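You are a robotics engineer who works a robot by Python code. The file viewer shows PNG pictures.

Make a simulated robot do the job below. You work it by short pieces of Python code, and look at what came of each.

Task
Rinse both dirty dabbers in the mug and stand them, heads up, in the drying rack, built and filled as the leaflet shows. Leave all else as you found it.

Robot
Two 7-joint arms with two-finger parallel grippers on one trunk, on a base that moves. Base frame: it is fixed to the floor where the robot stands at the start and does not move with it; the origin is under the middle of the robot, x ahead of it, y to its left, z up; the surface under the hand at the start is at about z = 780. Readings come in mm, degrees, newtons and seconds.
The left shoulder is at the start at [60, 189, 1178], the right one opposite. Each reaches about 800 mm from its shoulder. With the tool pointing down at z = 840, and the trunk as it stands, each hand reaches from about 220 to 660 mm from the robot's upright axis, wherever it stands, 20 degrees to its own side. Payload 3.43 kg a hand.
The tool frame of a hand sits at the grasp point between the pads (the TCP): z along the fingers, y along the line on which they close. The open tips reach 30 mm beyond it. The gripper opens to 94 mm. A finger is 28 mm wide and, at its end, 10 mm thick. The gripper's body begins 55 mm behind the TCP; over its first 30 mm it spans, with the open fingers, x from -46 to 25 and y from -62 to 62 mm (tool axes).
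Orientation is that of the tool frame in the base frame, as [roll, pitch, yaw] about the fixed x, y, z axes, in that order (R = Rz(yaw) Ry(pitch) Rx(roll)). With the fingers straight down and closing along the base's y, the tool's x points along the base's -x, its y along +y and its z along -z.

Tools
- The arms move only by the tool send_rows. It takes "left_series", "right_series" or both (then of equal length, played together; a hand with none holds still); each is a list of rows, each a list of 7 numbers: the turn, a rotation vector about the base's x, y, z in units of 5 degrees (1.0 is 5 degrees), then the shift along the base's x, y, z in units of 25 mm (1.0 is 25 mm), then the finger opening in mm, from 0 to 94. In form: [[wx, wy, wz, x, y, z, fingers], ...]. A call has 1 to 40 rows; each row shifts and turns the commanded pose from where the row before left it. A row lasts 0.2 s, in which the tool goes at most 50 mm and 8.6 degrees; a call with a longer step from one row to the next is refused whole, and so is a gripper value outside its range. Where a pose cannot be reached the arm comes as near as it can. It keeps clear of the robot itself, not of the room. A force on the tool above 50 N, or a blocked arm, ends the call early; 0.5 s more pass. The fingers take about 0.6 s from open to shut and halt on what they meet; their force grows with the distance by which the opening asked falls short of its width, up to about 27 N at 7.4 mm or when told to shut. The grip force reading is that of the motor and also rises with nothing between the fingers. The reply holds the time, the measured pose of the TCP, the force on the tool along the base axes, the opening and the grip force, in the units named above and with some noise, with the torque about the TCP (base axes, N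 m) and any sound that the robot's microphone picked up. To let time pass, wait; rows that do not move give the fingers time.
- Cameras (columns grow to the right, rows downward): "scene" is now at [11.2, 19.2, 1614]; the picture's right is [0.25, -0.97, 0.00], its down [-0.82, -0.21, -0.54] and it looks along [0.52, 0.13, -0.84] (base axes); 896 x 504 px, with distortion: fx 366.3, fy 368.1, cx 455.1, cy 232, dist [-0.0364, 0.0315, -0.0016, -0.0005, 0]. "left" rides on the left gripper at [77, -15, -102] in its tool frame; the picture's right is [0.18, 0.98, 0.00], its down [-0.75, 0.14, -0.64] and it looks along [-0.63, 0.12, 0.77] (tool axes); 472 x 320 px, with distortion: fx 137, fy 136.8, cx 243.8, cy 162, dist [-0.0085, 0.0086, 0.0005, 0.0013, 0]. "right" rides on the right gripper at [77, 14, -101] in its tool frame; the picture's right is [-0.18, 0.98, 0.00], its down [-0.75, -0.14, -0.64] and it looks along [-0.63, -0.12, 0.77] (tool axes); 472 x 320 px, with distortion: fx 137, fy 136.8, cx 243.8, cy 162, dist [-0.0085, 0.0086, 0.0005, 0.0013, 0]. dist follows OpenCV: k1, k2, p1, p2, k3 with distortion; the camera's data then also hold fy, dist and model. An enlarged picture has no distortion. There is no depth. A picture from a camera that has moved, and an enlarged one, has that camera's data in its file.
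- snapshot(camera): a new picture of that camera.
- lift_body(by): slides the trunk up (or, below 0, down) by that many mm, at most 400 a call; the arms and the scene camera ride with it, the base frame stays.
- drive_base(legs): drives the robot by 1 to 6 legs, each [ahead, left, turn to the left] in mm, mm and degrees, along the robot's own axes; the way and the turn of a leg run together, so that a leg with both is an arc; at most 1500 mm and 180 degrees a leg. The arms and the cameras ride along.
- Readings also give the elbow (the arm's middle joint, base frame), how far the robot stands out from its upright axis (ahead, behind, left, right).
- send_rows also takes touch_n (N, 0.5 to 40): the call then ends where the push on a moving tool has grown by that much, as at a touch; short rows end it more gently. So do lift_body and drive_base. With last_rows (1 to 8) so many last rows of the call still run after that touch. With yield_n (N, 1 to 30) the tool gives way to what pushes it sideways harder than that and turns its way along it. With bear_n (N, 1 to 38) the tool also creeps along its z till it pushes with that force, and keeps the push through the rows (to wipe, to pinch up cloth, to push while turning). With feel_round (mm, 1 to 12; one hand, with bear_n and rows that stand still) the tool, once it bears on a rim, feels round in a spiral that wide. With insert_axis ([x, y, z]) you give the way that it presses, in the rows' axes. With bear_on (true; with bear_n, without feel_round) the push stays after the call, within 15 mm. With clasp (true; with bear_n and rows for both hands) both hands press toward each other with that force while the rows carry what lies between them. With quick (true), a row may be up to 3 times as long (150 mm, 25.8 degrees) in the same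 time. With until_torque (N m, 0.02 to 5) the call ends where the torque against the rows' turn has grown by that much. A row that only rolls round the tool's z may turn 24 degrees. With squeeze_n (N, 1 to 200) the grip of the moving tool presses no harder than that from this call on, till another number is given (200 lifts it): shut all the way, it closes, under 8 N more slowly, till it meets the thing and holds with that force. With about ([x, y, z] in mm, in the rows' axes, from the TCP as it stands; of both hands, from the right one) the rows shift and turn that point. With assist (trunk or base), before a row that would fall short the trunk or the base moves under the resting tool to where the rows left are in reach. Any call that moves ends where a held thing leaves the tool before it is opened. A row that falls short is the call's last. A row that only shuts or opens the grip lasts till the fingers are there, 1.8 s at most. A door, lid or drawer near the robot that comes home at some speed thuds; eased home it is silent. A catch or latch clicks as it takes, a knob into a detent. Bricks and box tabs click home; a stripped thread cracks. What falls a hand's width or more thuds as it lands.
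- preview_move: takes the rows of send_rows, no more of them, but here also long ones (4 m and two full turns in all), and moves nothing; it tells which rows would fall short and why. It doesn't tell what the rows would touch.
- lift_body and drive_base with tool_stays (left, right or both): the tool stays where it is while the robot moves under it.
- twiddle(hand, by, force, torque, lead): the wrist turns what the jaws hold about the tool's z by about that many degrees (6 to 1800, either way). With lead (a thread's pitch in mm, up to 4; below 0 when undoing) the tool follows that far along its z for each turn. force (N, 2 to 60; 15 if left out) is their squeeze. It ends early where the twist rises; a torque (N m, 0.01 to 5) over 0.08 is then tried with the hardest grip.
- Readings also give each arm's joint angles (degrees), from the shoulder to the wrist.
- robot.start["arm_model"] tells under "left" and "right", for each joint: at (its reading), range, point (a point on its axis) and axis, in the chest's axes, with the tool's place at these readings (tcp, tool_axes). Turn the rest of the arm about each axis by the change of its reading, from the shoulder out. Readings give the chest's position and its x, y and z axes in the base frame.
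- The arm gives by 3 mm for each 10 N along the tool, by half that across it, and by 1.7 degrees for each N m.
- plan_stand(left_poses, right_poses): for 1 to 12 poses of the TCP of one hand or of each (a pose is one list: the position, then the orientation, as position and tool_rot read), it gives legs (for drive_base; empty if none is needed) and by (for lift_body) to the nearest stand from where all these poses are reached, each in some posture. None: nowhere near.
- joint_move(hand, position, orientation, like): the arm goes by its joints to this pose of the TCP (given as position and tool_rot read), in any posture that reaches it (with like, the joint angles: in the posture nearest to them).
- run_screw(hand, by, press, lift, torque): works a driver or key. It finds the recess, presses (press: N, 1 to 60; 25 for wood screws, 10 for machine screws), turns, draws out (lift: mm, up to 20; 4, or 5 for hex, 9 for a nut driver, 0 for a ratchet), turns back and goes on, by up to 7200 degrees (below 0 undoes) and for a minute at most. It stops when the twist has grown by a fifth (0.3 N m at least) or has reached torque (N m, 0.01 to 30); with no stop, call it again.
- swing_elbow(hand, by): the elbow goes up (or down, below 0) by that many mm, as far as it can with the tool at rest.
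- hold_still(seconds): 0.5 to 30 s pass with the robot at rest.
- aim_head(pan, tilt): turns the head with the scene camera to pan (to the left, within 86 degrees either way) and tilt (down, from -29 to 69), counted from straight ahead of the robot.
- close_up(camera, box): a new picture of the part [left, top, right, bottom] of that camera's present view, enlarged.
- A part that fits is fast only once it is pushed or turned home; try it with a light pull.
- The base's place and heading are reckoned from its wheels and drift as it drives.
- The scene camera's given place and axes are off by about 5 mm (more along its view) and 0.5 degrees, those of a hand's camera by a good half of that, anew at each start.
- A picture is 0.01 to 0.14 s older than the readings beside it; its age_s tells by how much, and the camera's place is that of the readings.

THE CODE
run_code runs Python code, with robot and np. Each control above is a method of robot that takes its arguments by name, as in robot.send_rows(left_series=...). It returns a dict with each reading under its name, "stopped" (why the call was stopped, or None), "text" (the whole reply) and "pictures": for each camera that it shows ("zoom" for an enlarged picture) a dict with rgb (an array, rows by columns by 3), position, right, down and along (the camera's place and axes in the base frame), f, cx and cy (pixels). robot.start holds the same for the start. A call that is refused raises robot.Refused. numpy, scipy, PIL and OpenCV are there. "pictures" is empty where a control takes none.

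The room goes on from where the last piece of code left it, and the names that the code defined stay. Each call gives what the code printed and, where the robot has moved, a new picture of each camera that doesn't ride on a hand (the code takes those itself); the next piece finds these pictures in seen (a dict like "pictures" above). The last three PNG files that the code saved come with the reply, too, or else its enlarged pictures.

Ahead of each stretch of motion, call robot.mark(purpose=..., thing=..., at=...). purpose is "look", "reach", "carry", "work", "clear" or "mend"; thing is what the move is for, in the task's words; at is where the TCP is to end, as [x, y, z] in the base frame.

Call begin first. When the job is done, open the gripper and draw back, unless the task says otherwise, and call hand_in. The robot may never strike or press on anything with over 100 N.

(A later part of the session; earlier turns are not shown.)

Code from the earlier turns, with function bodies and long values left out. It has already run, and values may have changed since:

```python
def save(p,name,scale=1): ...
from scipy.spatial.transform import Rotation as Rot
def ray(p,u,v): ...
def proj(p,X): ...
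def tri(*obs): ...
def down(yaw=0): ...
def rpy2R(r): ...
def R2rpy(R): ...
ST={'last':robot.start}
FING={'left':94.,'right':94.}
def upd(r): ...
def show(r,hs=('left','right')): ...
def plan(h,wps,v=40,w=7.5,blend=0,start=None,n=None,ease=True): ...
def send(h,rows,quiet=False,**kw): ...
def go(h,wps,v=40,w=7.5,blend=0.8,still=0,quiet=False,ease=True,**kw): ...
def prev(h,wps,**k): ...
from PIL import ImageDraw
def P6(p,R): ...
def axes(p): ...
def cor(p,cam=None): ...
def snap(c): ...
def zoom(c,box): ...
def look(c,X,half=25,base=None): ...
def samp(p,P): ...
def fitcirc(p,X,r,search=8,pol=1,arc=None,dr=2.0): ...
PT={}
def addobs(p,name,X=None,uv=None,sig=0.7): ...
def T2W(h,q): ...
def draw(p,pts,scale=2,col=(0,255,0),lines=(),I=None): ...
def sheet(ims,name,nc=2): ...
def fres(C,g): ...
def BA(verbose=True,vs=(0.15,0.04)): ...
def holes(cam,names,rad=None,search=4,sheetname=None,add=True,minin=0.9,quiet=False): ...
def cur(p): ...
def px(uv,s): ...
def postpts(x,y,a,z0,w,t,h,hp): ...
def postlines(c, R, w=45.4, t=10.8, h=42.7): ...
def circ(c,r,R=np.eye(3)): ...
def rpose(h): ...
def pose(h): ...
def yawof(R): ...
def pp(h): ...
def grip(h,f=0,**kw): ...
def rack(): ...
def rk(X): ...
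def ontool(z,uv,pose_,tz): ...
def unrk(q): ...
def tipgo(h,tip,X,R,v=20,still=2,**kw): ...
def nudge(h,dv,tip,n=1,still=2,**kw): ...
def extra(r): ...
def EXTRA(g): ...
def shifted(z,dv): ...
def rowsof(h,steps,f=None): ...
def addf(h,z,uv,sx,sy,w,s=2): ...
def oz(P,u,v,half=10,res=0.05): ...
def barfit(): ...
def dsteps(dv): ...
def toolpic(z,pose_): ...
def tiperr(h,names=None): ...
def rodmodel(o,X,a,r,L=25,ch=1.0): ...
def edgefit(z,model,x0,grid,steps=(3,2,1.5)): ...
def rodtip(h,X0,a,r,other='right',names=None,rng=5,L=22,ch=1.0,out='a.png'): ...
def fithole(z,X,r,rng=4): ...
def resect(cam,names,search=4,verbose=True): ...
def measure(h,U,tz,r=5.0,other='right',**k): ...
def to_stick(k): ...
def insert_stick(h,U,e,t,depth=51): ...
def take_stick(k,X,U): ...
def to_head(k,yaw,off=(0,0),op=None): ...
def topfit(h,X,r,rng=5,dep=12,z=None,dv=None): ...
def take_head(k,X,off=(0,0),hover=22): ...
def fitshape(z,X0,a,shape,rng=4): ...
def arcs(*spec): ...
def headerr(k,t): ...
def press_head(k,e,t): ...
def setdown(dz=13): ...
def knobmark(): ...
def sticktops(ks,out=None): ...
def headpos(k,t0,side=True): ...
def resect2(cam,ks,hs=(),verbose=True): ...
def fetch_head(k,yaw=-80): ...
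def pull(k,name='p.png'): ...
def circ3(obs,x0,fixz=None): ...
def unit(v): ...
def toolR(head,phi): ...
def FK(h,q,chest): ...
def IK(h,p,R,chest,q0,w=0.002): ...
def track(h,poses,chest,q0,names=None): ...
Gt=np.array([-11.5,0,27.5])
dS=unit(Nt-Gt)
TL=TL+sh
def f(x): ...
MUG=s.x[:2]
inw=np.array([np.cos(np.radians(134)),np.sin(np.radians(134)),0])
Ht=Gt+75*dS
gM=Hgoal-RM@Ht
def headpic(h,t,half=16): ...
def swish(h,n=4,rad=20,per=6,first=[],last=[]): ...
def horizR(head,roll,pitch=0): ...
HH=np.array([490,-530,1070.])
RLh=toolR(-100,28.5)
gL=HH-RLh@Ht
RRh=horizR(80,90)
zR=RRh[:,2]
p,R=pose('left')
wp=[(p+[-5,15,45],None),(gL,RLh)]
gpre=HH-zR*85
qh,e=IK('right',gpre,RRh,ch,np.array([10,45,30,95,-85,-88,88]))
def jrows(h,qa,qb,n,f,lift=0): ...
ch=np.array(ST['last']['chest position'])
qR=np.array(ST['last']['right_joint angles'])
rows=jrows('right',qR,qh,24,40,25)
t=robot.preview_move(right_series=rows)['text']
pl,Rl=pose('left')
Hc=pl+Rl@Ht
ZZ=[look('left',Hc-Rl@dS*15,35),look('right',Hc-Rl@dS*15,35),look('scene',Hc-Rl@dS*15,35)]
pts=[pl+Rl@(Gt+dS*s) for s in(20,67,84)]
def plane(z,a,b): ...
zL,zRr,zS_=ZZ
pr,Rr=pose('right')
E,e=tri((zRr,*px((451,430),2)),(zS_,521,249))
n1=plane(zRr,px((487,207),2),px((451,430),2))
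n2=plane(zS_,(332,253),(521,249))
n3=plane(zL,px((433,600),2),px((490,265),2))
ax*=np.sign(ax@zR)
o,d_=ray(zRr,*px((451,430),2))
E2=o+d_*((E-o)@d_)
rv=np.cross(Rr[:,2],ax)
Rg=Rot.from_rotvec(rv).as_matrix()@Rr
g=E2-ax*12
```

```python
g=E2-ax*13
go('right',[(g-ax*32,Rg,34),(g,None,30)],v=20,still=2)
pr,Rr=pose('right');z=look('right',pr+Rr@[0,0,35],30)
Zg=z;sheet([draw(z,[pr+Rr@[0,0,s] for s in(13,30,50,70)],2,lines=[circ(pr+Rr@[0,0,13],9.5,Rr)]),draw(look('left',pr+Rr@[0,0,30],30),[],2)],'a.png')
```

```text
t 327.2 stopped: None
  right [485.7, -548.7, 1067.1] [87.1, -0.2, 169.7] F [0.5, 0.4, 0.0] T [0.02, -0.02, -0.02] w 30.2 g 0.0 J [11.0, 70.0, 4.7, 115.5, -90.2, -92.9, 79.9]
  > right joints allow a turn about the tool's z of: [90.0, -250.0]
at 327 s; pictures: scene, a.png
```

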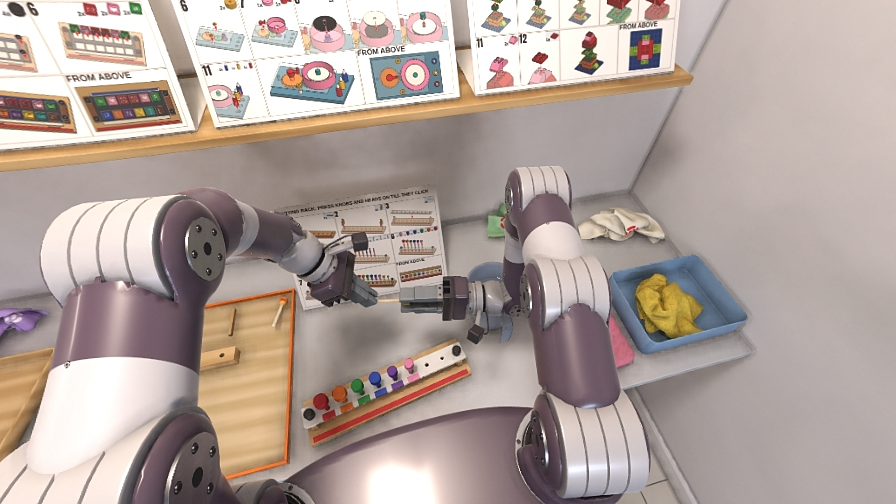

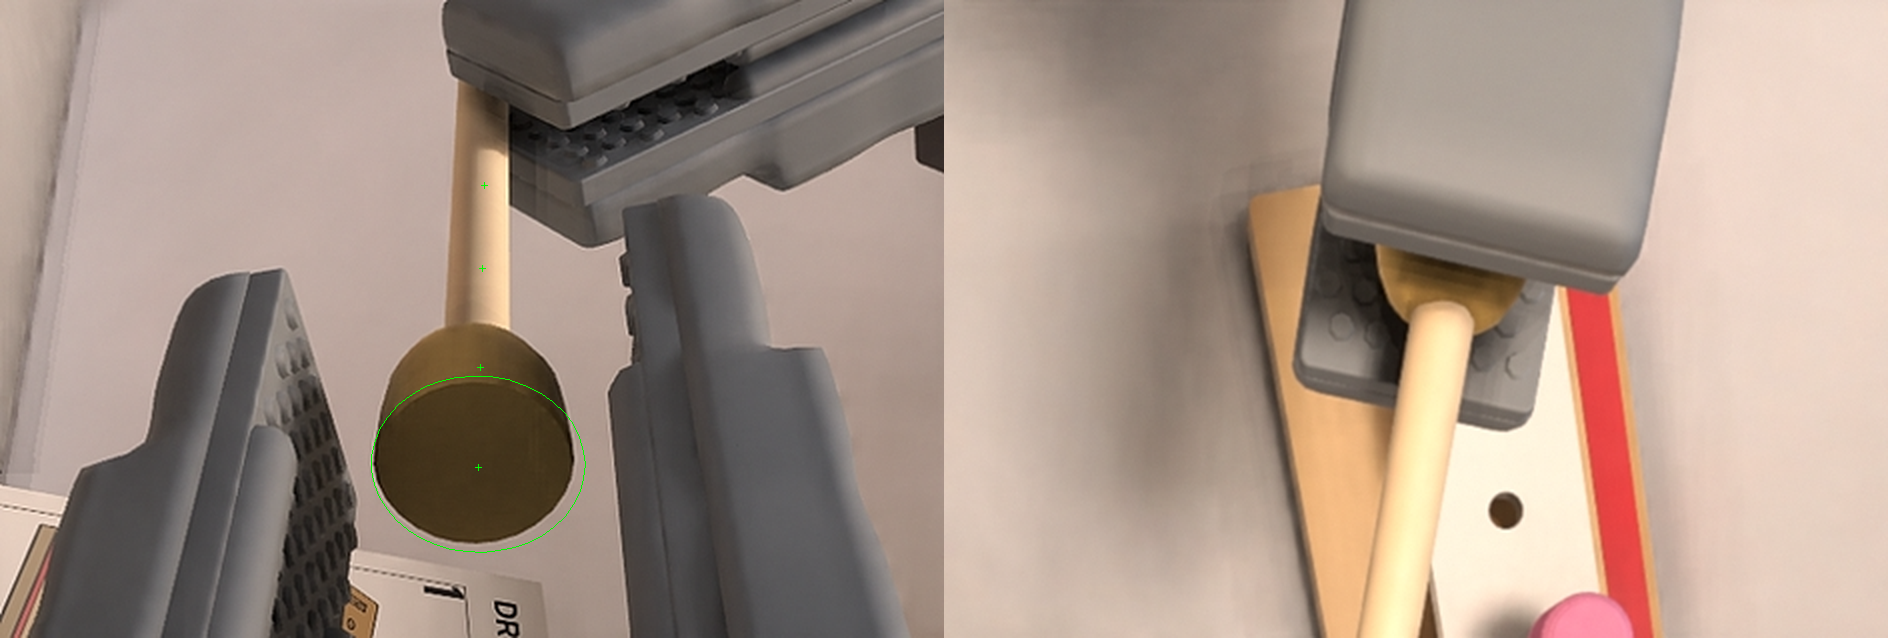

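```python
print(pose('left'),pose('right'))
print('Gt',Gt,'dS',dS,'Ht',Ht)
save(snap('scene'),'a.png') if False else None
pr,Rr=pose('right')
sheet([draw(look('right',pr+Rr@[0,0,15],35),[],1.5),draw(look('left',pr+Rr@[0,0,15],35),[],1.5)],'b.png')
draw(look('scene',pr+Rr@[0,0,40],120),[],1.2).save('c.png')
print(robot.start['arm_model']['right']['range'])
```

```text
(array([ 501.8, -451.6, 1100.4]), array([[-0.2, -1. , -0.1],
       [-0.9,  0.2, -0.5],
       [ 0.5,  0. , -0.9]])) (array([ 485.7, -549.1, 1067.5]), array([[-1. , -0. ,  0.2],
       [ 0.2, -0. ,  1. ],
       [ 0. ,  1. ,  0. ]]))
Gt [-11.5   0.   27.5] dS [0.9 0.  0.5] Ht [54.4  0.7 63.2]
[[-129.0, 129.0], [-18.0, 155.0], [-26.0, 95.0], [2.0, 147.0], [-164.0, 164.0], [-115.0, 55.0], [-172.0, 172.0]]
at 327 s; pictures: b.png, c.png
```

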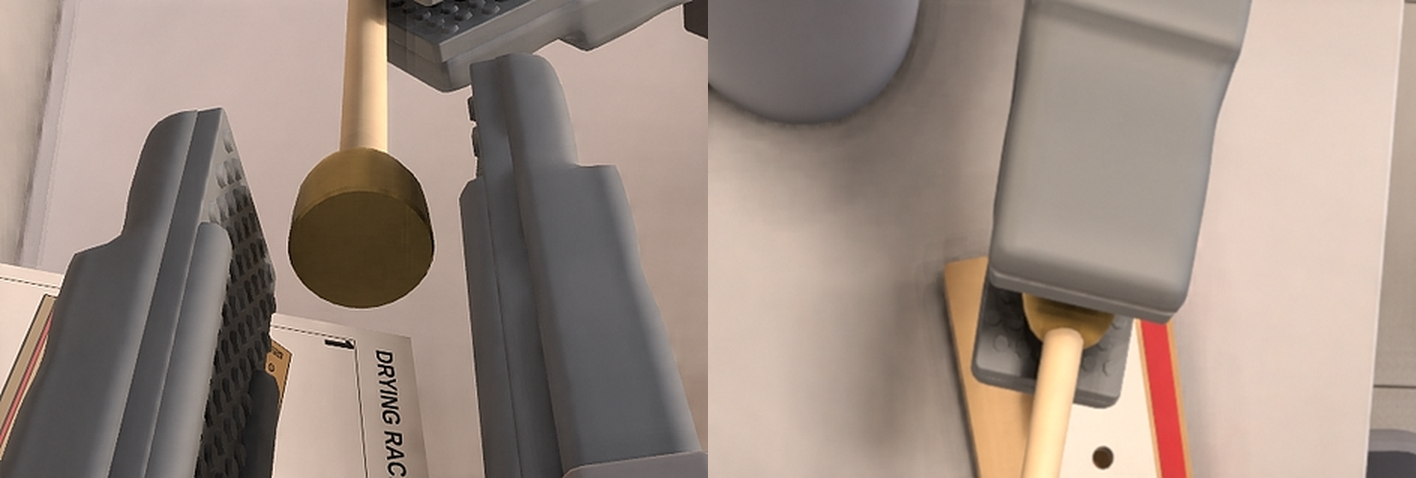

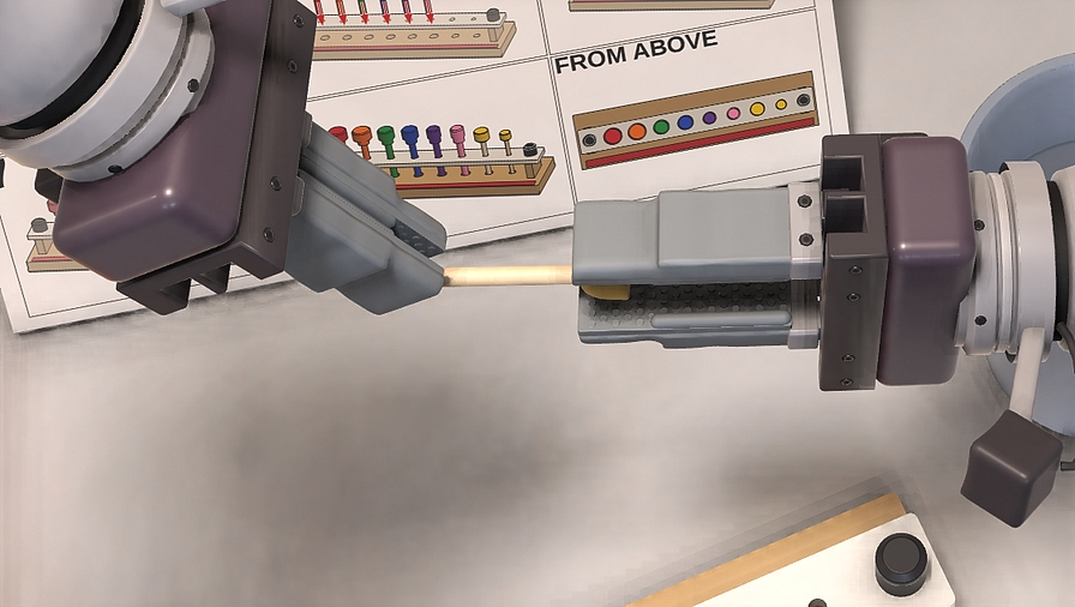

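```python
robot.mark(purpose='reach',thing='small dabber (take it over by its head)',at=[486,-549,1067])
r=grip('right',0,squeeze_n=12)
show(r,('left',))
pr,Rr=pose('right')
sheet([draw(look('right',pr+Rr@[0,0,15],35),[],1.5),draw(look('left',pr+Rr@[0,0,15],35),[],1.5)],'b.png')
```

```text
t 328.8 stopped: None
  right [485.7, -548.9, 1067.1] [87.1, -0.2, 169.7] F [0.0, 0.5, -0.3] T [-0.03, 0.0, 0.01] w 5.7 g 18.6 J [11.0, 70.0, 4.8, 115.4, -90.3, -92.9, 79.9]
  > right joints allow a turn about the tool's z of: [90.0, -250.0]
t 328.8 stopped: None
  left [504.1, -451.5, 1102.3] [180.0, -28.5, -100.1] F [1.4, -0.1, -0.4] T [-0.08, 0.01, 0.03] w 5.2 g 26.9 J [-6.1, 13.2, 42.8, 88.5, 41.4, 46.1, 53.1]
  > right joints allow a turn about the tool's z of: [90.0, -250.0]
at 329 s; pictures: scene, b.png
```

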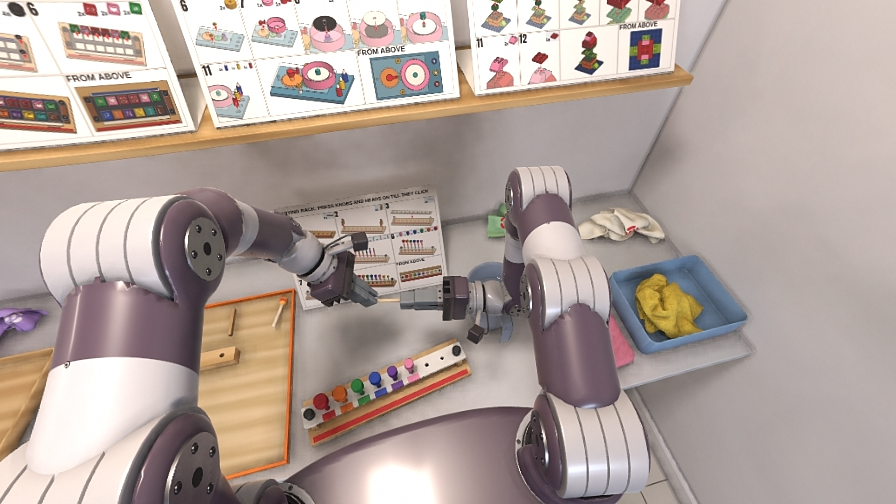

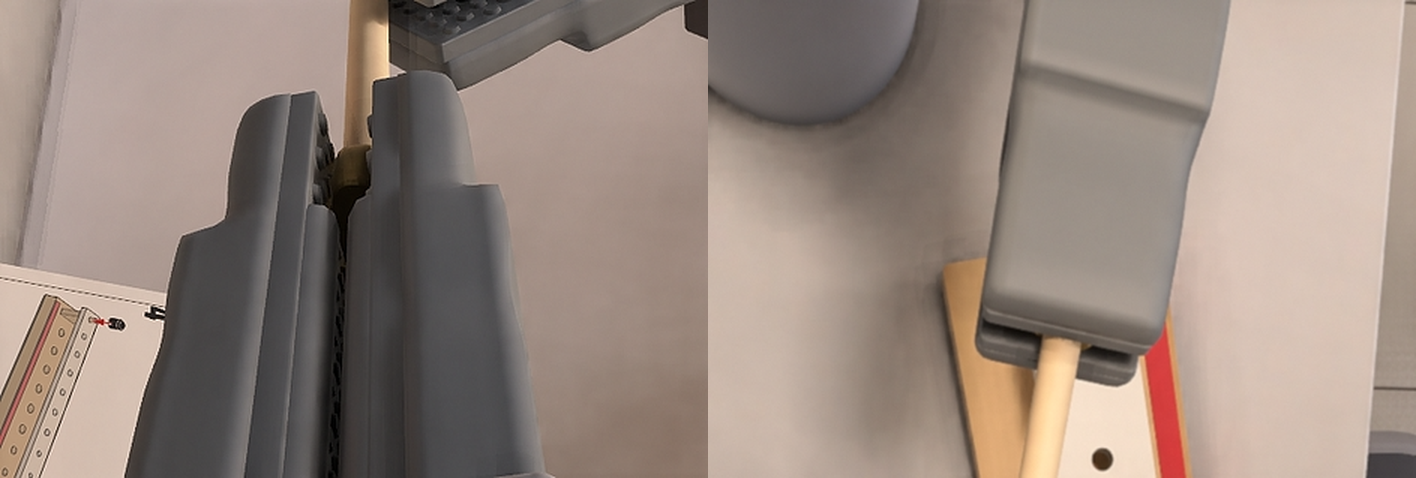

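```python
draw(look('scene',[490,-530,790],110),[[490,-525,782]],1.2).save('a.png')
draw(look('left',[490,-530,790],110),[[490,-525,782]],2).save('b.png')
draw(snap('right'),[[490,-525,782]],2).save('c.png')
print(r['text'])
```

```text
time_s: 328.8
left_position: [504.1, -451.5, 1102.3]
left_tool_rot: [180.0, -28.5, -100.1]
left_wrist_force: [1.4, -0.1, -0.4]
left_mean force: [0.08, -0.01, 0.13]
left_ft_torque: [-0.08, 0.01, 0.03]
left_width: 5.2
left_gripper_force: 26.9
left_joint angles: [-6.1, 13.2, 42.8, 88.5, 41.4, 46.1, 53.1]
left_elbow: [332.3, -337.7, 1483.1]
right_position: [485.7, -548.9, 1067.1]
right_tool_rot: [87.1, -0.2, 169.7]
right_wrist_force: [0.0, 0.5, -0.3]
right_mean force: [-0.09, 0.14, 0.02]
right_ft_torque: [-0.03, 0.0, 0.01]
right_width: 5.7
right_gripper_force: 18.6
right_joint angles: [11.0, 70.0, 4.8, 115.4, -90.3, -92.9, 79.9]
right_elbow: [461.9, -752.8, 1329.7]
right joints allow a turn about the tool's z of: [90.0, -250.0]
trunk travel left (down, up): [-840.0, 150.0]
robot x, y, heading: [93.8, -512.3, 0.7]
stands out: [486.0, 231.0, 261.0, 302.0]
chest position: [92.1, -511.0, 1267.5]
chest axes: [[0.9998, 0.0173, -0.0019], [-0.0173, 0.9999, 0.0003], [0.0019, -0.0003, 1.0]]
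head pan, tilt: [-14.9, 49.9]
at 329 s; pictures: a.png, b.png, c.png
```

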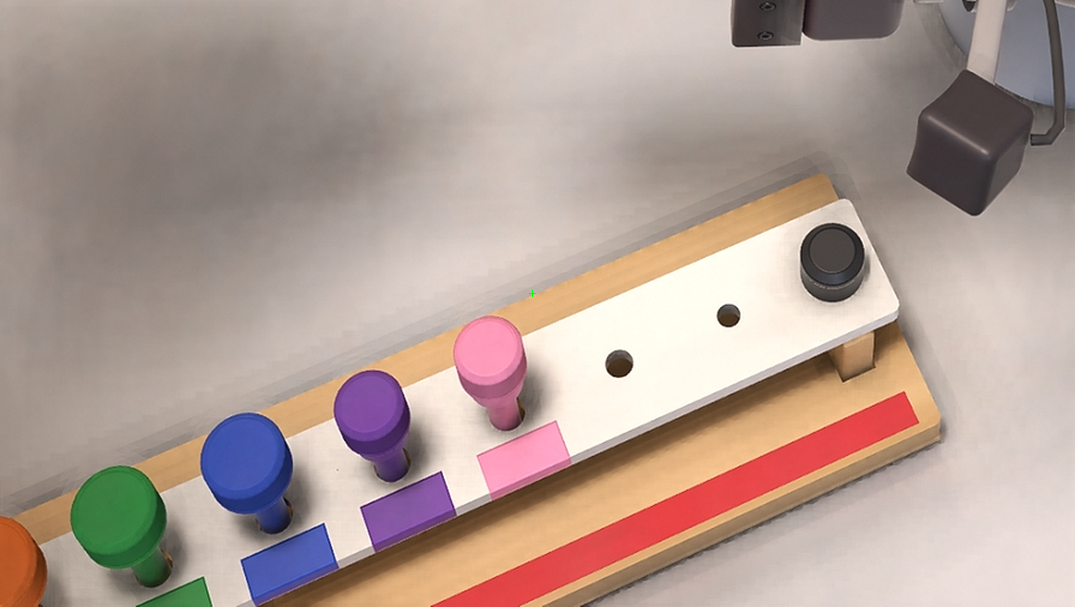

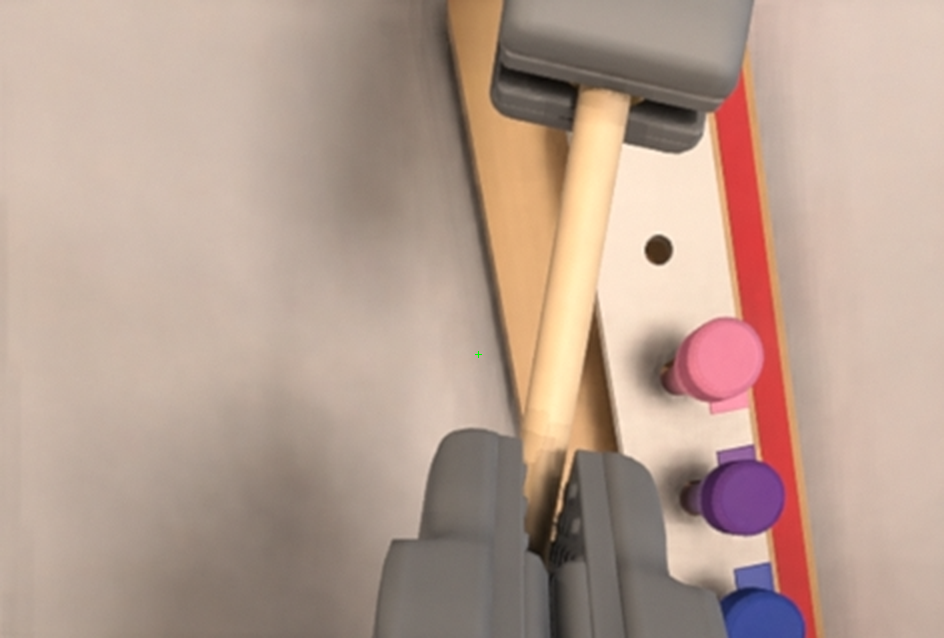

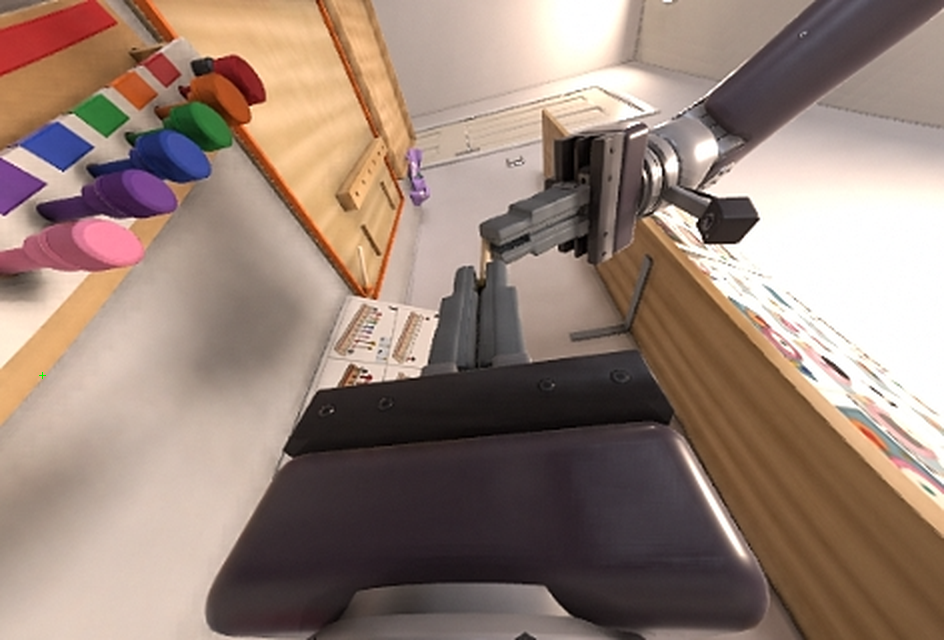

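```python
NL=np.array([714,-186.5,797.])
draw(look('scene',[670,-180,800],90),[TL,NL],1.2).save('a.png')
last=r
print(ch)
qL=np.array(r['left_joint angles']);qR=np.array(r['right_joint angles'])
dL=unit(NL-TL);print(dL,np.degrees(np.arcsin(dL[2])))
for phi in (13,20,25):
    al=71-phi;RP=toolR(-7.8,phi);dT=RP.T@dL
    G=np.array([-11.5,0,27.5]) # handle tip in tool
    gp=TL-RP@G
    Hh=G+dT*91
    RMx=toolR(134,-(al-28));gm=np.array([MUG[0],MUG[1],843])+14*np.r_[inw[:2],0]-RMx@Hh
    Rh=toolR(-100,90-al);gh=HH-Rh@(G+dT*91)
    print('phi',phi,'gp',gp,'gm',gm,'gh',gh)
    mid=toolR(-110,0)
    track('left',[(pose('left')[0]-pose('left')[1][:,2]*50,RLh),(gp-RP[:,2]*80,RP),(gp,RP),(gp+[0,0,120],RP),([560,-450,1050],mid),(gm+[0,0,105],RMx),(gm,RMx),(gm+[0,0,105],RMx),(gh,Rh)],ch,qL,['back','hover','pick','lift','mid','over mug','mug','over','hand'])
print(Gt,dS,Ht,gM,inw)
```

```text
[  91.4 -512.2 1266.4]
[ 0.9 -0.1 -0.3] -18.476535469297644
phi 13 gp [ 641.9 -176.7  852.4] gm [ 567.3 -758.   941. ] gh [ 506.6 -435.6 1098.6]
left back [-1.0, 9.0, 39.0, 90.0, 36.0, 53.0, 56.0] err 0.0 worst 0.0
left hover [20.0, 56.0, 25.0, 70.0, 19.0, 19.0, 135.0] err 0.0 worst 0.0
left pick [19.0, 73.0, 21.0, 57.0, 18.0, 19.0, 136.0] err 0.0 worst 0.0
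left lift [19.0, 53.0, 21.0, 71.0, 14.0, 24.0, 140.0] err 0.0 worst 0.0
left mid [-17.0, 34.0, 24.0, 86.0, 0.0, 36.0, 87.0] err 0.0 worst 0.0
left over mug [-46.0, 52.0, 15.0, 68.0, 0.0, 14.0, 0.0] err 0.0 worst 0.0
left mug [-46.0, 67.0, 16.0, 59.0, 0.0, 7.0, 0.0] err 0.0 worst 0.0
left over [-46.0, 52.0, 15.0, 68.0, 0.0, 14.0, 0.0] err 0.0 worst 0.0
left hand [-1.0, 27.0, 21.0, 103.0, 47.0, 46.0, 43.0] err 0.0 worst 0.0
phi 20 gp [ 638.3 -176.2  852.8] gm [ 569.  -759.7  943.8] gh [ 507.2 -432.1 1097.8]
left back [-1.0, 9.0, 39.0, 90.0, 36.0, 53.0, 56.0] err 0.0 worst 0.0
left hover [22.0, 50.0, 34.0, 73.0, 57.0, 12.0, 95.0] err 0.0 worst 0.0
left pick [21.0, 69.0, 26.0, 61.0, 54.0, 12.0, 99.0] err 0.0 worst 0.0
left lift [21.0, 52.0, 18.0, 81.0, 41.0, 15.0, 113.0] err 0.0 worst 0.0
left mid [-17.0, 39.0, 15.0, 92.0, 0.0, 35.0, 87.0] err 0.0 worst 0.0
left over mug [-46.0, 59.0, 6.0, 65.0, 0.0, 27.0, 0.0] err 0.0 worst 0.0
left mug [-46.0, 73.0, 7.0, 57.0, 0.0, 20.0, 0.0] err 0.0 worst 0.0
left over [-46.0, 59.0, 5.0, 65.0, 0.0, 27.0, 0.0] err 0.0 worst 0.0
left hand [3.0, 32.0, 15.0, 105.0, 52.0, 51.0, 35.0] err 0.0 worst 0.0
phi 25 gp [ 635.7 -175.8  852.8] gm [ 570.3 -761.1  945.6] gh [ 507.6 -429.7 1096.9]
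left back [-1.0, 9.0, 39.0, 90.0, 36.0, 53.0, 56.0] err 0.0 worst 0.0
left hover [24.0, 41.0, 52.0, 63.0, 80.0, 13.0, 70.0] err 0.0 worst 0.0
left pick [22.0, 62.0, 41.0, 52.0, 78.0, 12.0, 75.0] err 0.0 worst 0.0
left lift [22.0, 46.0, 30.0, 77.0, 67.0, 13.0, 86.0] err 0.0 worst 0.0
left mid [-17.0, 38.0, 15.0, 92.0, 0.0, 35.0, 87.0] err 0.0 worst 0.0
left over mug [-46.0, 63.0, 3.0, 59.0, 0.0, 37.0, 0.0] err 0.0 worst 0.0
left mug [-46.0, 77.0, 4.0, 50.0, 0.0, 31.0, 0.0] err 0.0 worst 0.0
left over [-46.0, 63.0, 3.0, 59.0, 0.0, 37.0, 0.0] err 0.0 worst 0.0
left hand [5.0, 38.0, 9.0, 108.0, 55.0, 55.0, 30.0] err 0.0 worst 0.0
[-11.5   0.   27.5] [0.9 0.  0.5] [54.4  0.7 63.2] [ 561.9 -753.4  925.5] [-0.7  0.7  0. ]
at 329 s; pictures: a.png
```

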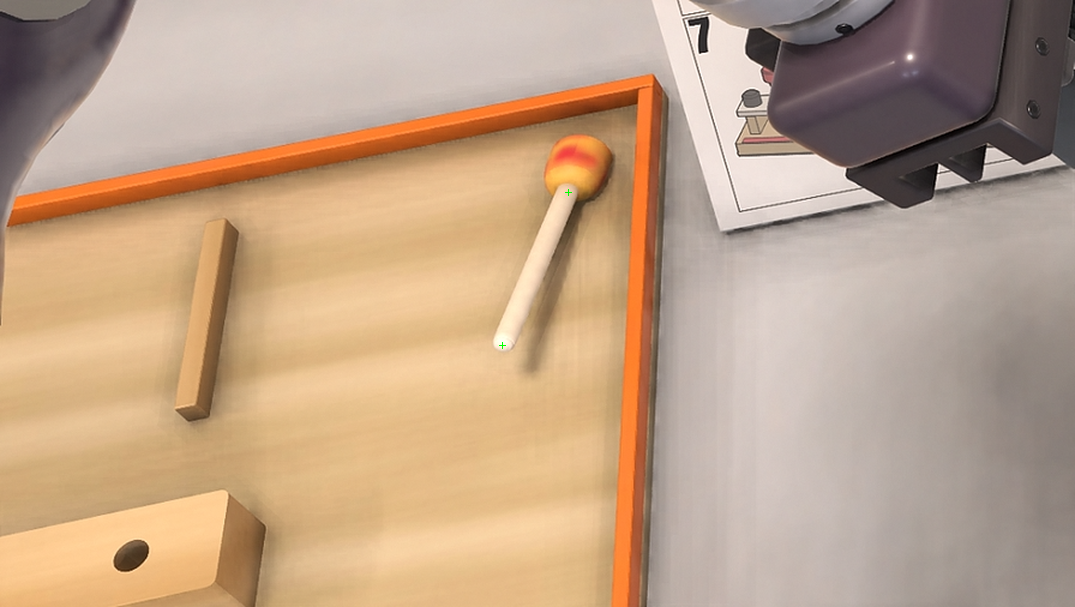

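```python
phi=15;RP=toolR(-7.8,phi);G=np.array([-14,0,18.]);gp=TL-RP@G;hov=gp-RP[:,2]*75
pl,Rl=pose('left');print(gp,hov)
wps=[(pl-Rl[:,2]*40+[0,15,0],RLh,32),([560,-290,1060],toolR(-55,20),32),(hov,RP,32)]
FING['left']=32
rows=[[0,0,0,0,0,0,32.]]+plan('left',wps,40,7.5,0.8)
t=robot.preview_move(left_series=rows)['text'];print(t,len(rows))
```

```text
[ 645.7 -177.2  844. ] [ 626.5 -174.6  916.5]
every row is in reach 17
at 329 s; pictures: scene
```

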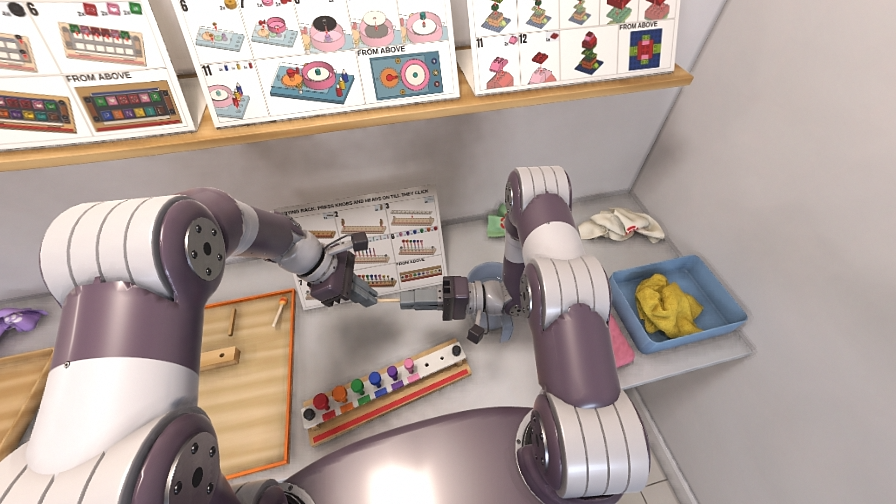

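```python
robot.mark(purpose='clear',thing='small dabber (left hand lets go)',at=[float(x) for x in wps[0][0]])
r=grip('left',32)
robot.mark(purpose='reach',thing='large dirty dabber',at=[float(x) for x in hov])
r=go('left',wps);show(r,('right',))
pr,Rr=pose('right')
sheet([draw(look('right',pr+Rr@[0,0,80],60),[pr+Rr@[0,0,113]],1.5),draw(look('left',(TL+NL)/2,50),[TL,NL],1.5)],'a.png')
draw(look('scene',pr+Rr@[0,0,60],70),[pr+Rr@[0,0,113],pr+Rr@[0,0,30]],1.2).save('b.png')
```

```text
t 330.2 stopped: None
  left [502.9, -451.6, 1100.8] [179.9, -28.5, -100.0] F [-1.0, 0.6, 0.2] T [-0.01, 0.0, -0.04] w 32.1 g 0.1 J [-6.3, 13.1, 43.0, 88.6, 41.6, 45.9, 53.1]
  > left joints allow a turn about the tool's z of: [230.0, -120.0]
t 334.9 stopped: None
  left [629.5, -176.2, 920.9] [-179.8, -14.8, -8.1] F [-0.2, -0.6, 0.0] T [0.02, -0.02, 0.0] w 32.1 g 0.0 J [18.4, 57.6, 23.1, 71.5, 25.6, 15.7, 128.5]
  > left joints allow a turn about the tool's z of: [310.0, -40.0]
t 334.9 stopped: None
  right [485.8, -548.3, 1067.3] [87.3, -0.2, 169.7] F [0.5, -0.7, -0.6] T [0.02, 0.02, -0.02] w 5.9 g 11.6 J [11.0, 69.9, 4.8, 115.5, -90.3, -92.9, 79.9]
  > left joints allow a turn about the tool's z of: [310.0, -40.0]
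at 335 s; pictures: scene, a.png, b.png
```

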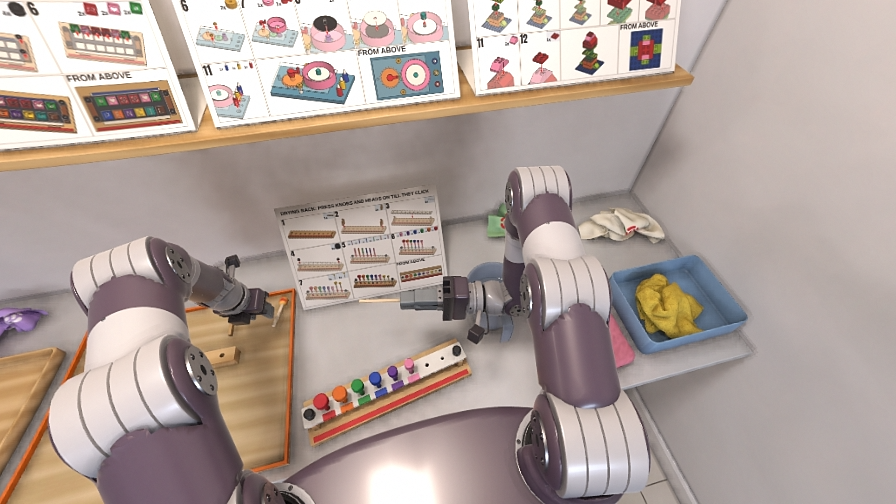

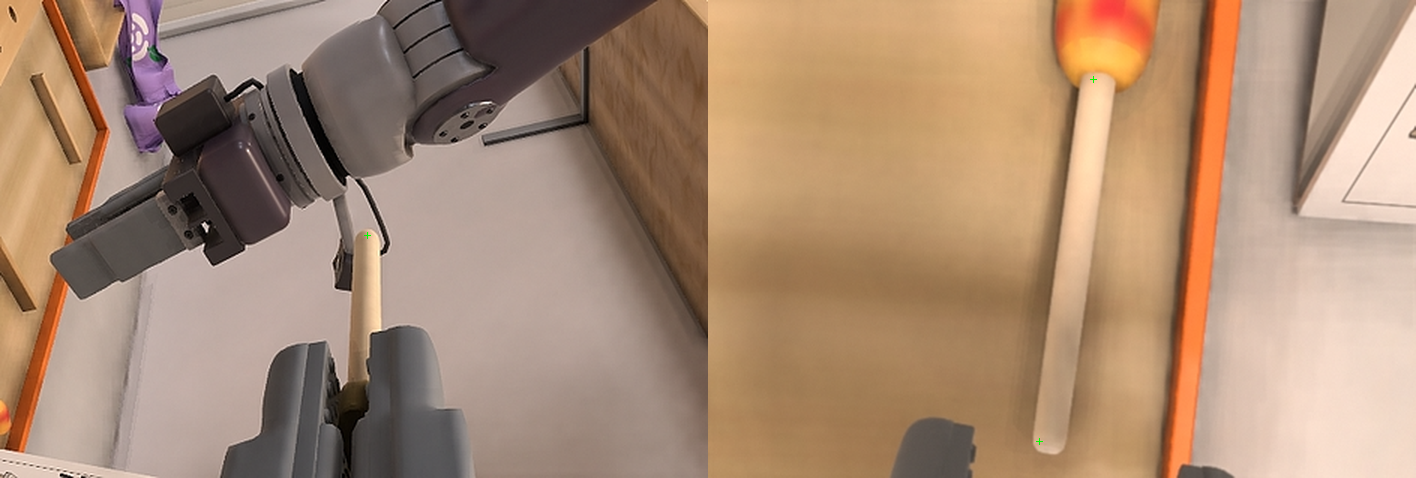

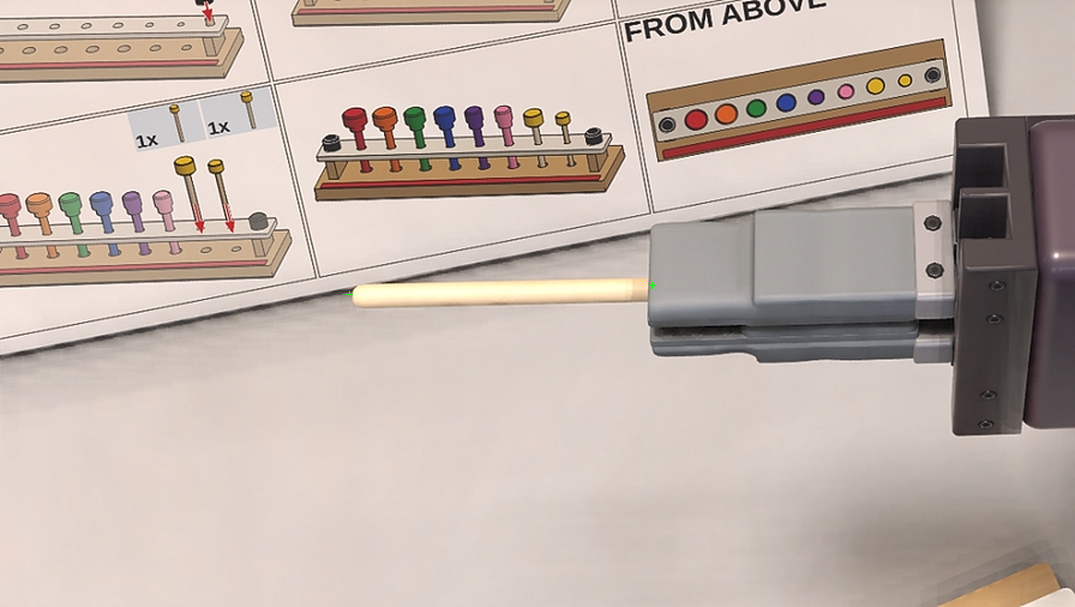

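```python
def tipfit(cam,X0,a,r,rng=4,L=22,chf=1.0,dv=np.zeros(3)):
    b=snap(cam);z=shifted(look(cam,X0-dv+a*8,22,b),dv);o=z['position']
    v=(X0-o)/np.linalg.norm(X0-o);e1=np.cross(a,v);e1/=np.linalg.norm(e1);e2=np.cross(v,e1)
    g=np.arange(-rng,rng+.01,.5);x,q,uv=edgefit(z,lambda x:rodmodel(o,X0+x[0]*e1+x[1]*e2,a,r,L,chf),np.zeros(2),[np.array([i,j]) for i in g for j in g])
    X=X0+x[0]*e1+x[1]*e2;I=draw(z,[X],1.5);dd=ImageDraw.Draw(I)
    for u,w in (uv+.5)*1.5-.5: dd.point((u,w),fill=(0,255,0));dd.point((u+1,w),fill=(0,255,0))
    print('  ',cam,'fit',np.round(x,2),'q %.2f'%q);return z,X,I
pr,Rr=pose('right');X0=pr+Rr@[0,0,112.5]
z1,X1,I1=tipfit('right',X0,-Rr[:,2],3.3);z2,X2,I2=tipfit('scene',X0,-Rr[:,2],3.3)
X,e=tri((z1,*proj(z1,X1)),(z2,*proj(z2,X2)));print(Rr.T@(X-pr),e)
o=Rr.T@(z1['position']-pr);d=Rr.T@(X1-z1['position'])
for zz in(111,112.3,114): print(o+d*(zz-o[2])/d[2])
sheet([I1,I2],'a.png')
RU=down(-80+0.2);print(RU, R2rpy(RU))
qR=np.array(r['right_joint angles'])
for zt in (1020,1000,900):
  for like in ([-21,45,5,120,0,5,100],[0,45,5,120,-90,-10,170]):
    q,e=IK('right',np.r_[PT['U8'][:2],zt],RU,ch,np.array(like,float));print(zt,np.round(q),e)
q,e=IK('right',np.r_[PT['U8'][:2],1010],RU,ch,np.array([-21,45,5,120,0,5,100.]))
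for a in np.linspace(0,1,11):
    P,Q,_=FK('right',qR+(q-qR)*a,ch);print(round(a,1),P,P+Q@[0,0,113],P+Q@[77,14,-101])
```

```text
right fit [-0.1  1.2] q 0.82
   scene fit [-0.3 -0.2] q 0.56
[ -0.7  -0.7 112.7] [0.6, 0.6]
[ -0.7  -0.3 111. ]
[ -1.2  -0.4 112.3]
[ -1.8  -0.5 114. ]
[[-0.2  1.   0. ]
 [ 1.   0.2  0. ]
 [ 0.   0.  -1. ]] [180.    0.  100.2]
1020 [-21.  38.   5. 127.  -0.  11. 101.] 9.458563795305963e-06
1020 [-21.  39.   4. 127.  -0.  10. 101.] 0.001108121177041811
1000 [-21.  41.   6. 125.  -0.   8. 101.] 1.1874885650835972e-05
1000 [-21.  42.   5. 126.  -0.   7. 101.] 0.001539297538625115
900 [-21.  58.  10. 115.   0.  -3. 101.] 1.4833088471277733e-05
900 [-21.  48.  29. 103. -71.   0. 172.] 0.0003618270307400208
0.0 [ 482.1 -557.9 1068.3] [ 504.1 -447.2 1074.2] [ 386.8 -642.6 1077.2]
0.1 [ 504.1 -547.5 1043.6] [ 533.7 -439.7 1027.1] [ 403.9 -621.4 1072.5]
0.2 [ 523.8 -545.  1021.9] [ 560.8 -445.   984.7] [ 420.3 -603.2 1069.1]
0.3 [ 539.3 -549.1 1004.4] [ 582.3 -460.7  948.7] [ 435.  -587.8 1067.3]
0.4 [ 548.8 -557.7  991.8] [ 595.6 -483.8  920.3] [ 447.3 -574.7 1067.5]
0.5 [ 551.1 -568.9  984.1] [ 598.6 -510.8  899.5] [ 456.6 -563.2 1069.9]
0.6 [ 545.2 -580.2  981.1] [ 589.9 -538.1  886.2] [ 462.3 -552.9 1074.4]
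0.7 [ 531.  -589.5  982.5] [ 569.2 -562.4  879.7] [ 463.9 -543.1 1080.8]
0.8 [ 508.6 -595.   987.9] [ 536.9 -580.3  879.4] [ 461.3 -533.1 1089.2]
0.9 [ 479.  -595.1  997. ] [ 494.3 -589.7  885.2] [ 454.5 -522.4 1099.2]
1.0 [ 443.6 -588.8 1010. ] [ 443.6 -588.8  897. ] [ 443.7 -510.5 1111. ]
at 335 s; pictures: none, as the robot has not moved
```

```python
tS=np.array([-0.9,-0.5,112.5]);RU=down(-79.8)
g8=np.r_[(PT['U8']-RU@tS)[:2],1000.]
q,e=IK('right',g8,RU,ch,np.array([-21,45,5,120,0,5,100.]))
robot.mark(purpose='carry',thing='small dabber to the last hole of the rack',at=[float(g8[0]),float(g8[1]),900.])
r=upd(robot.joint_move(hand='right',position=[float(x) for x in g8],orientation=[float(x) for x in R2rpy(RU)],like=[float(x) for x in q]));show(r,('right',))
pr,Rr=pose('right');print(pr,Rr)
sheet([draw(snap('right'),[PT['U7'],PT['U8'],pr+Rr@tS],2),draw(look('right',[PT['U7'],PT['U8'],pr+Rr@tS],20),[PT['U7'],PT['U8'],pr+Rr@tS],2)],'a.png')
```

```text
t 337.3 stopped: None
  right [444.3, -586.4, 999.3] [-179.8, 0.2, 100.1] F [0.7, 0.1, 0.3] T [-0.02, -0.02, -0.04] w 6.0 g 12.2 J [-20.1, 43.5, 1.4, 129.0, -0.4, 6.2, 101.4]
[ 445.4 -585.8  999.6] [[-0.2  1.  -0. ]
 [ 1.   0.2  0. ]
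 [ 0.  -0.  -1. ]]
at 337 s; pictures: scene, a.png
```

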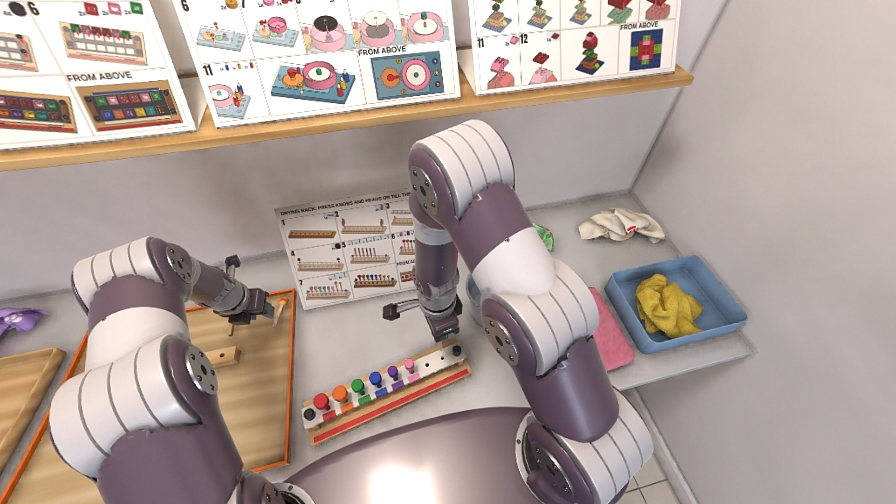

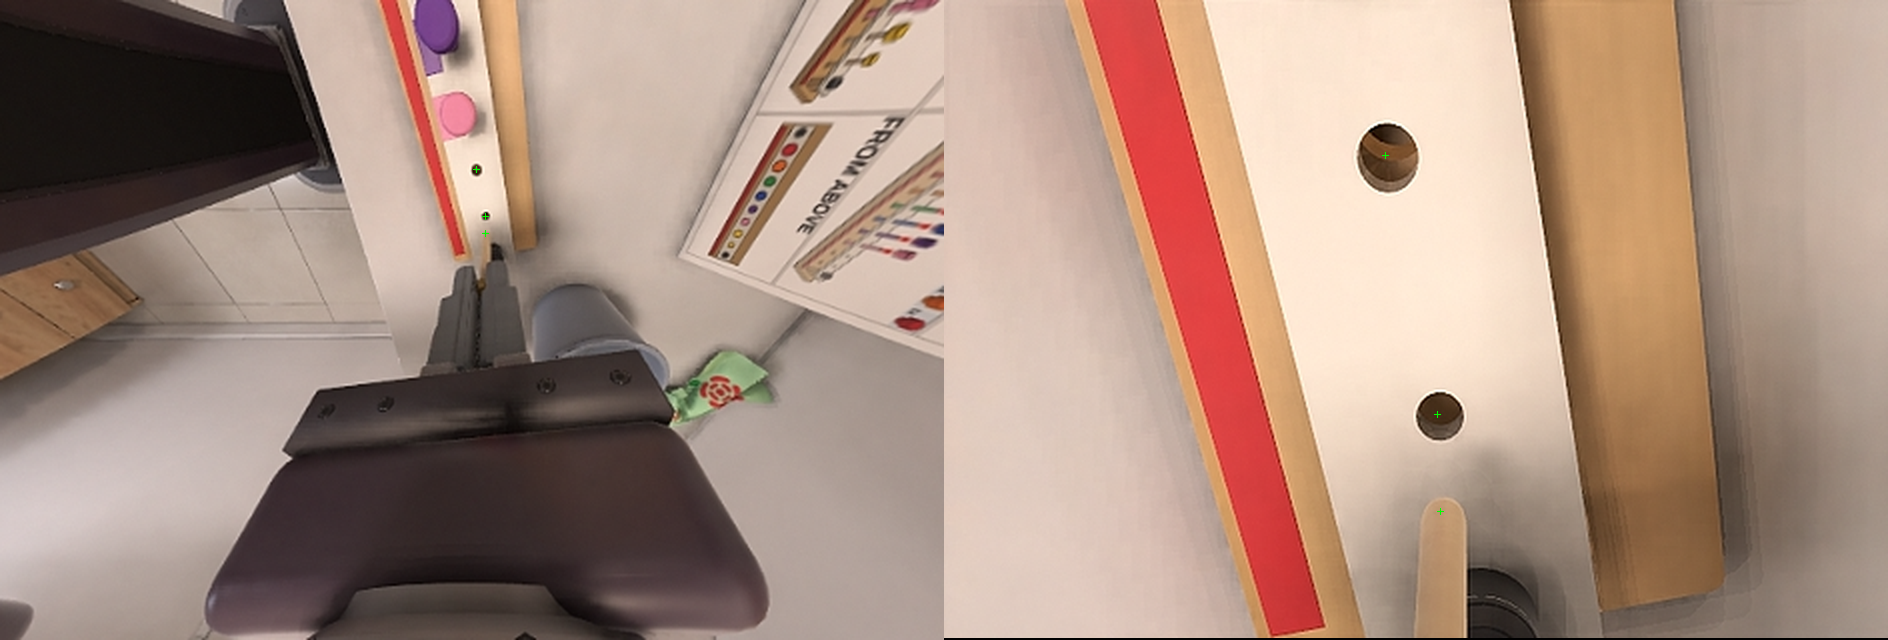

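```python
FREE=['U7','U8']
e,t,m=measure('right','U8',tS,3.3,other='scene',names=FREE,rng=4)
dv=resect('right',FREE);pr,Rr=pose('right');print('by tool frame',pr+dv+Rr@tS-PT['U8'])
np.set_printoptions(precision=2,suppress=True);print(Rr[:,2]*100,t,e)
print(robot.preview_move(right_series=rowsof('right',[([0,0,-100],5)]))['text'])
```

```text
right dv [-0.3  0.4  0.4] fit [0.2 0.6] q 0.74
   scene dv [-0.   0.2  0. ] fit [-0.3  0.2] q 0.90
tip-hole [ 1.2  1.6 49.4] [0.1, 0.1] in tool [ -1.8  -0.2 112.5]
 resect right ['U7', 'U8'] [-0.31, 0.43, 0.44, 0.0, 0.0, -0.0] maxres 0.5
by tool frame [ 0.8  2.5 49.4]
[  -0.38    0.01 -100.  ] [ -1.78  -0.25 112.46] [ 1.18  1.64 49.43]
every row is in reach
at 337 s; pictures: scene
```

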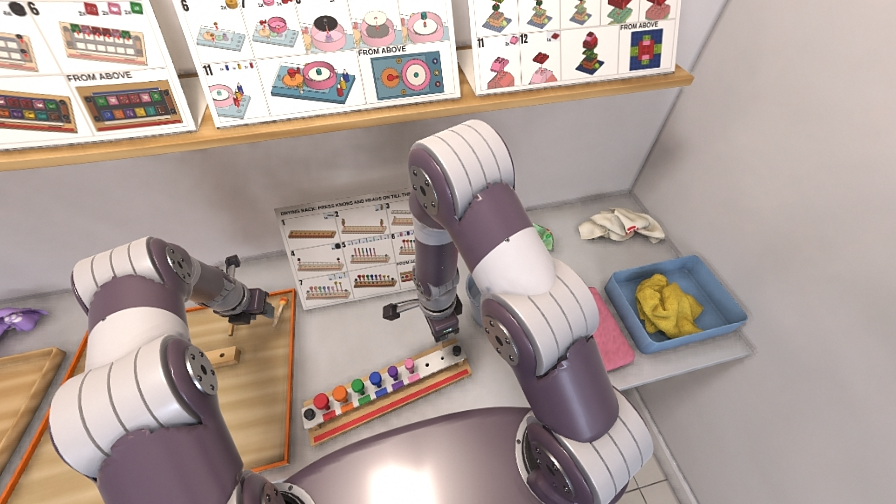

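```python
tS=t.copy()
robot.mark(purpose='carry',thing='small dabber into the last hole',at=[float(g8[0]),float(g8[1]),900.])
dz=e[2]-5
r=send('right',rowsof('right',[([-e[0]*.5,-e[1]*.5,-dz*.4],1),([-e[0]*.5,-e[1]*.5,-dz*.4],1),([0,0,-dz*.2],1),([0,0,0],1)]))
dv=resect('right',FREE);pr,Rr=pose('right');print('by tool frame',pr+dv+Rr@tS-PT['U8'])
dvs=resect('scene',FREE)
bs=shifted(look('scene',PT['U8']+[0,0,8],22),dvs);br=shifted(look('right',PT['U8']+[0,0,8],22),dv)
X=pr+dv+Rr@tS
cc=PT['U8']+4*np.array([[np.cos(a),np.sin(a),0] for a in np.linspace(0,2*np.pi,40)])
ct=X+3.3*np.array([[np.cos(a),np.sin(a),0] for a in np.linspace(0,2*np.pi,40)])+[0,0,1]
sheet([draw(br,[X],2,lines=[cc,ct]),draw(bs,[X],1.2,lines=[cc,ct])],'a.png')
```

```text
t 339.1 stopped: None
  right [442.3, -588.1, 956.7] [-179.8, 0.1, 100.0] F [-0.2, 0.0, 0.4] T [0.0, -0.02, 0.01] w 6.0 g 11.7 J [-19.9, 50.1, 4.3, 125.4, 0.2, 0.3, 100.6]
  > right joints allow a turn about the tool's z of: [230.0, -360.0]
 resect right ['U7', 'U8'] [-0.12, 0.8, 0.13, 0.01, 0.0, -0.0] maxres 0.8
by tool frame [-0.62  0.01  6.99]
 resect scene ['U7', 'U8'] [0.04, 0.19, 0.04, 0.01, -0.0, 0.0] maxres 0.2
at 339 s; pictures: scene
```

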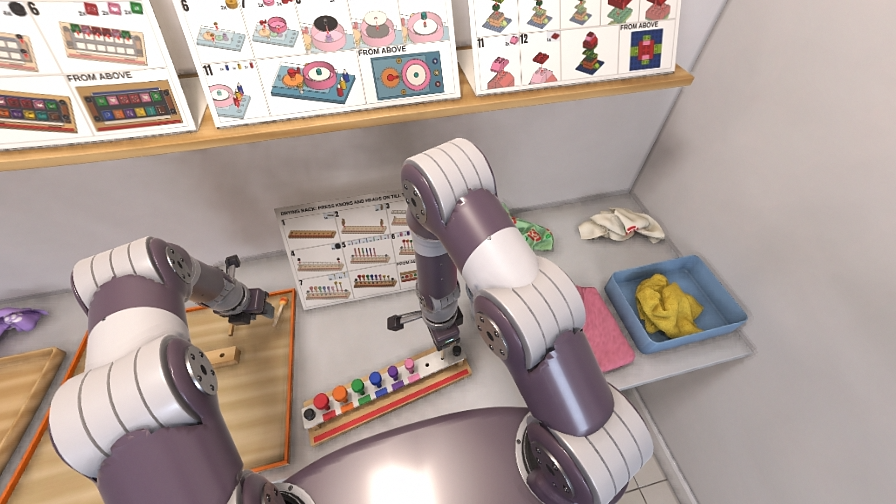

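View a.png

```text
The path a.png is not an absolute path, it should start with `/`. Maybe you meant /a.png?
```

```python
import os
e,t,m=measure('right','U8',tS,3.3,other='scene',names=FREE,rng=2,out='b.png')
sheet([draw(br,[X],2,lines=[cc,ct]),draw(bs,[X],1.2,lines=[cc,ct])],'c.png');print(os.getcwd())
```

```text
right dv [-0.12  0.79  0.13] fit [-0.1 -0.5] q 0.95
   scene dv [0.04 0.19 0.04] fit [ 0.8 -0.2] q 0.77
tip-hole [-0.65  0.03  7.29] [0.1, 0.1] in tool [ -1.74  -0.28 112.16]
/workdir/runs/start0
at 339 s; pictures: none, as the robot has not moved
```

```python
z0=(pose('right')[0][2]+rpose('right')[0][2])/2
rows=rowsof('right',[([0.6,0,-3],1),([0,0,-8],2),([0,0,-(51+e[2]-11+1.5)],10)])
r=send('right',rows,touch_n=3)
z1=(pose('right')[0][2]+rpose('right')[0][2])/2;print('depth below bar top',z0-z1-e[2])
draw(look('scene',PT['U8']+[0,0,0],60),[],1.2).save('a.png');draw(look('right',PT['U8']+[0,0,10],40),[],2).save('b.png')
```

```text
t 342.4 stopped: stopped in row 13 (right hand): the force on the tool changed by as much as was asked; the commanded pose now lies on the row's line, as far along as the tool got
  right [444.0, -591.0, 900.1] [-179.8, 0.2, 100.0] F [0.5, 0.2, -0.2] T [0.04, 0.0, -0.01] w 6.0 g 12.1 J [-19.5, 59.8, 7.2, 118.1, 0.1, -5.0, 100.3]
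  > right joints allow a turn about the tool's z of: [70.0, -270.0]
  > stopped in row 13 (right hand): the force on the tool changed by as much as was asked; the commanded pose now lies on the row's line, as far along as the tool got
depth below bar top 50.253675832570934
at 342 s; pictures: scene, a.png, b.png
```

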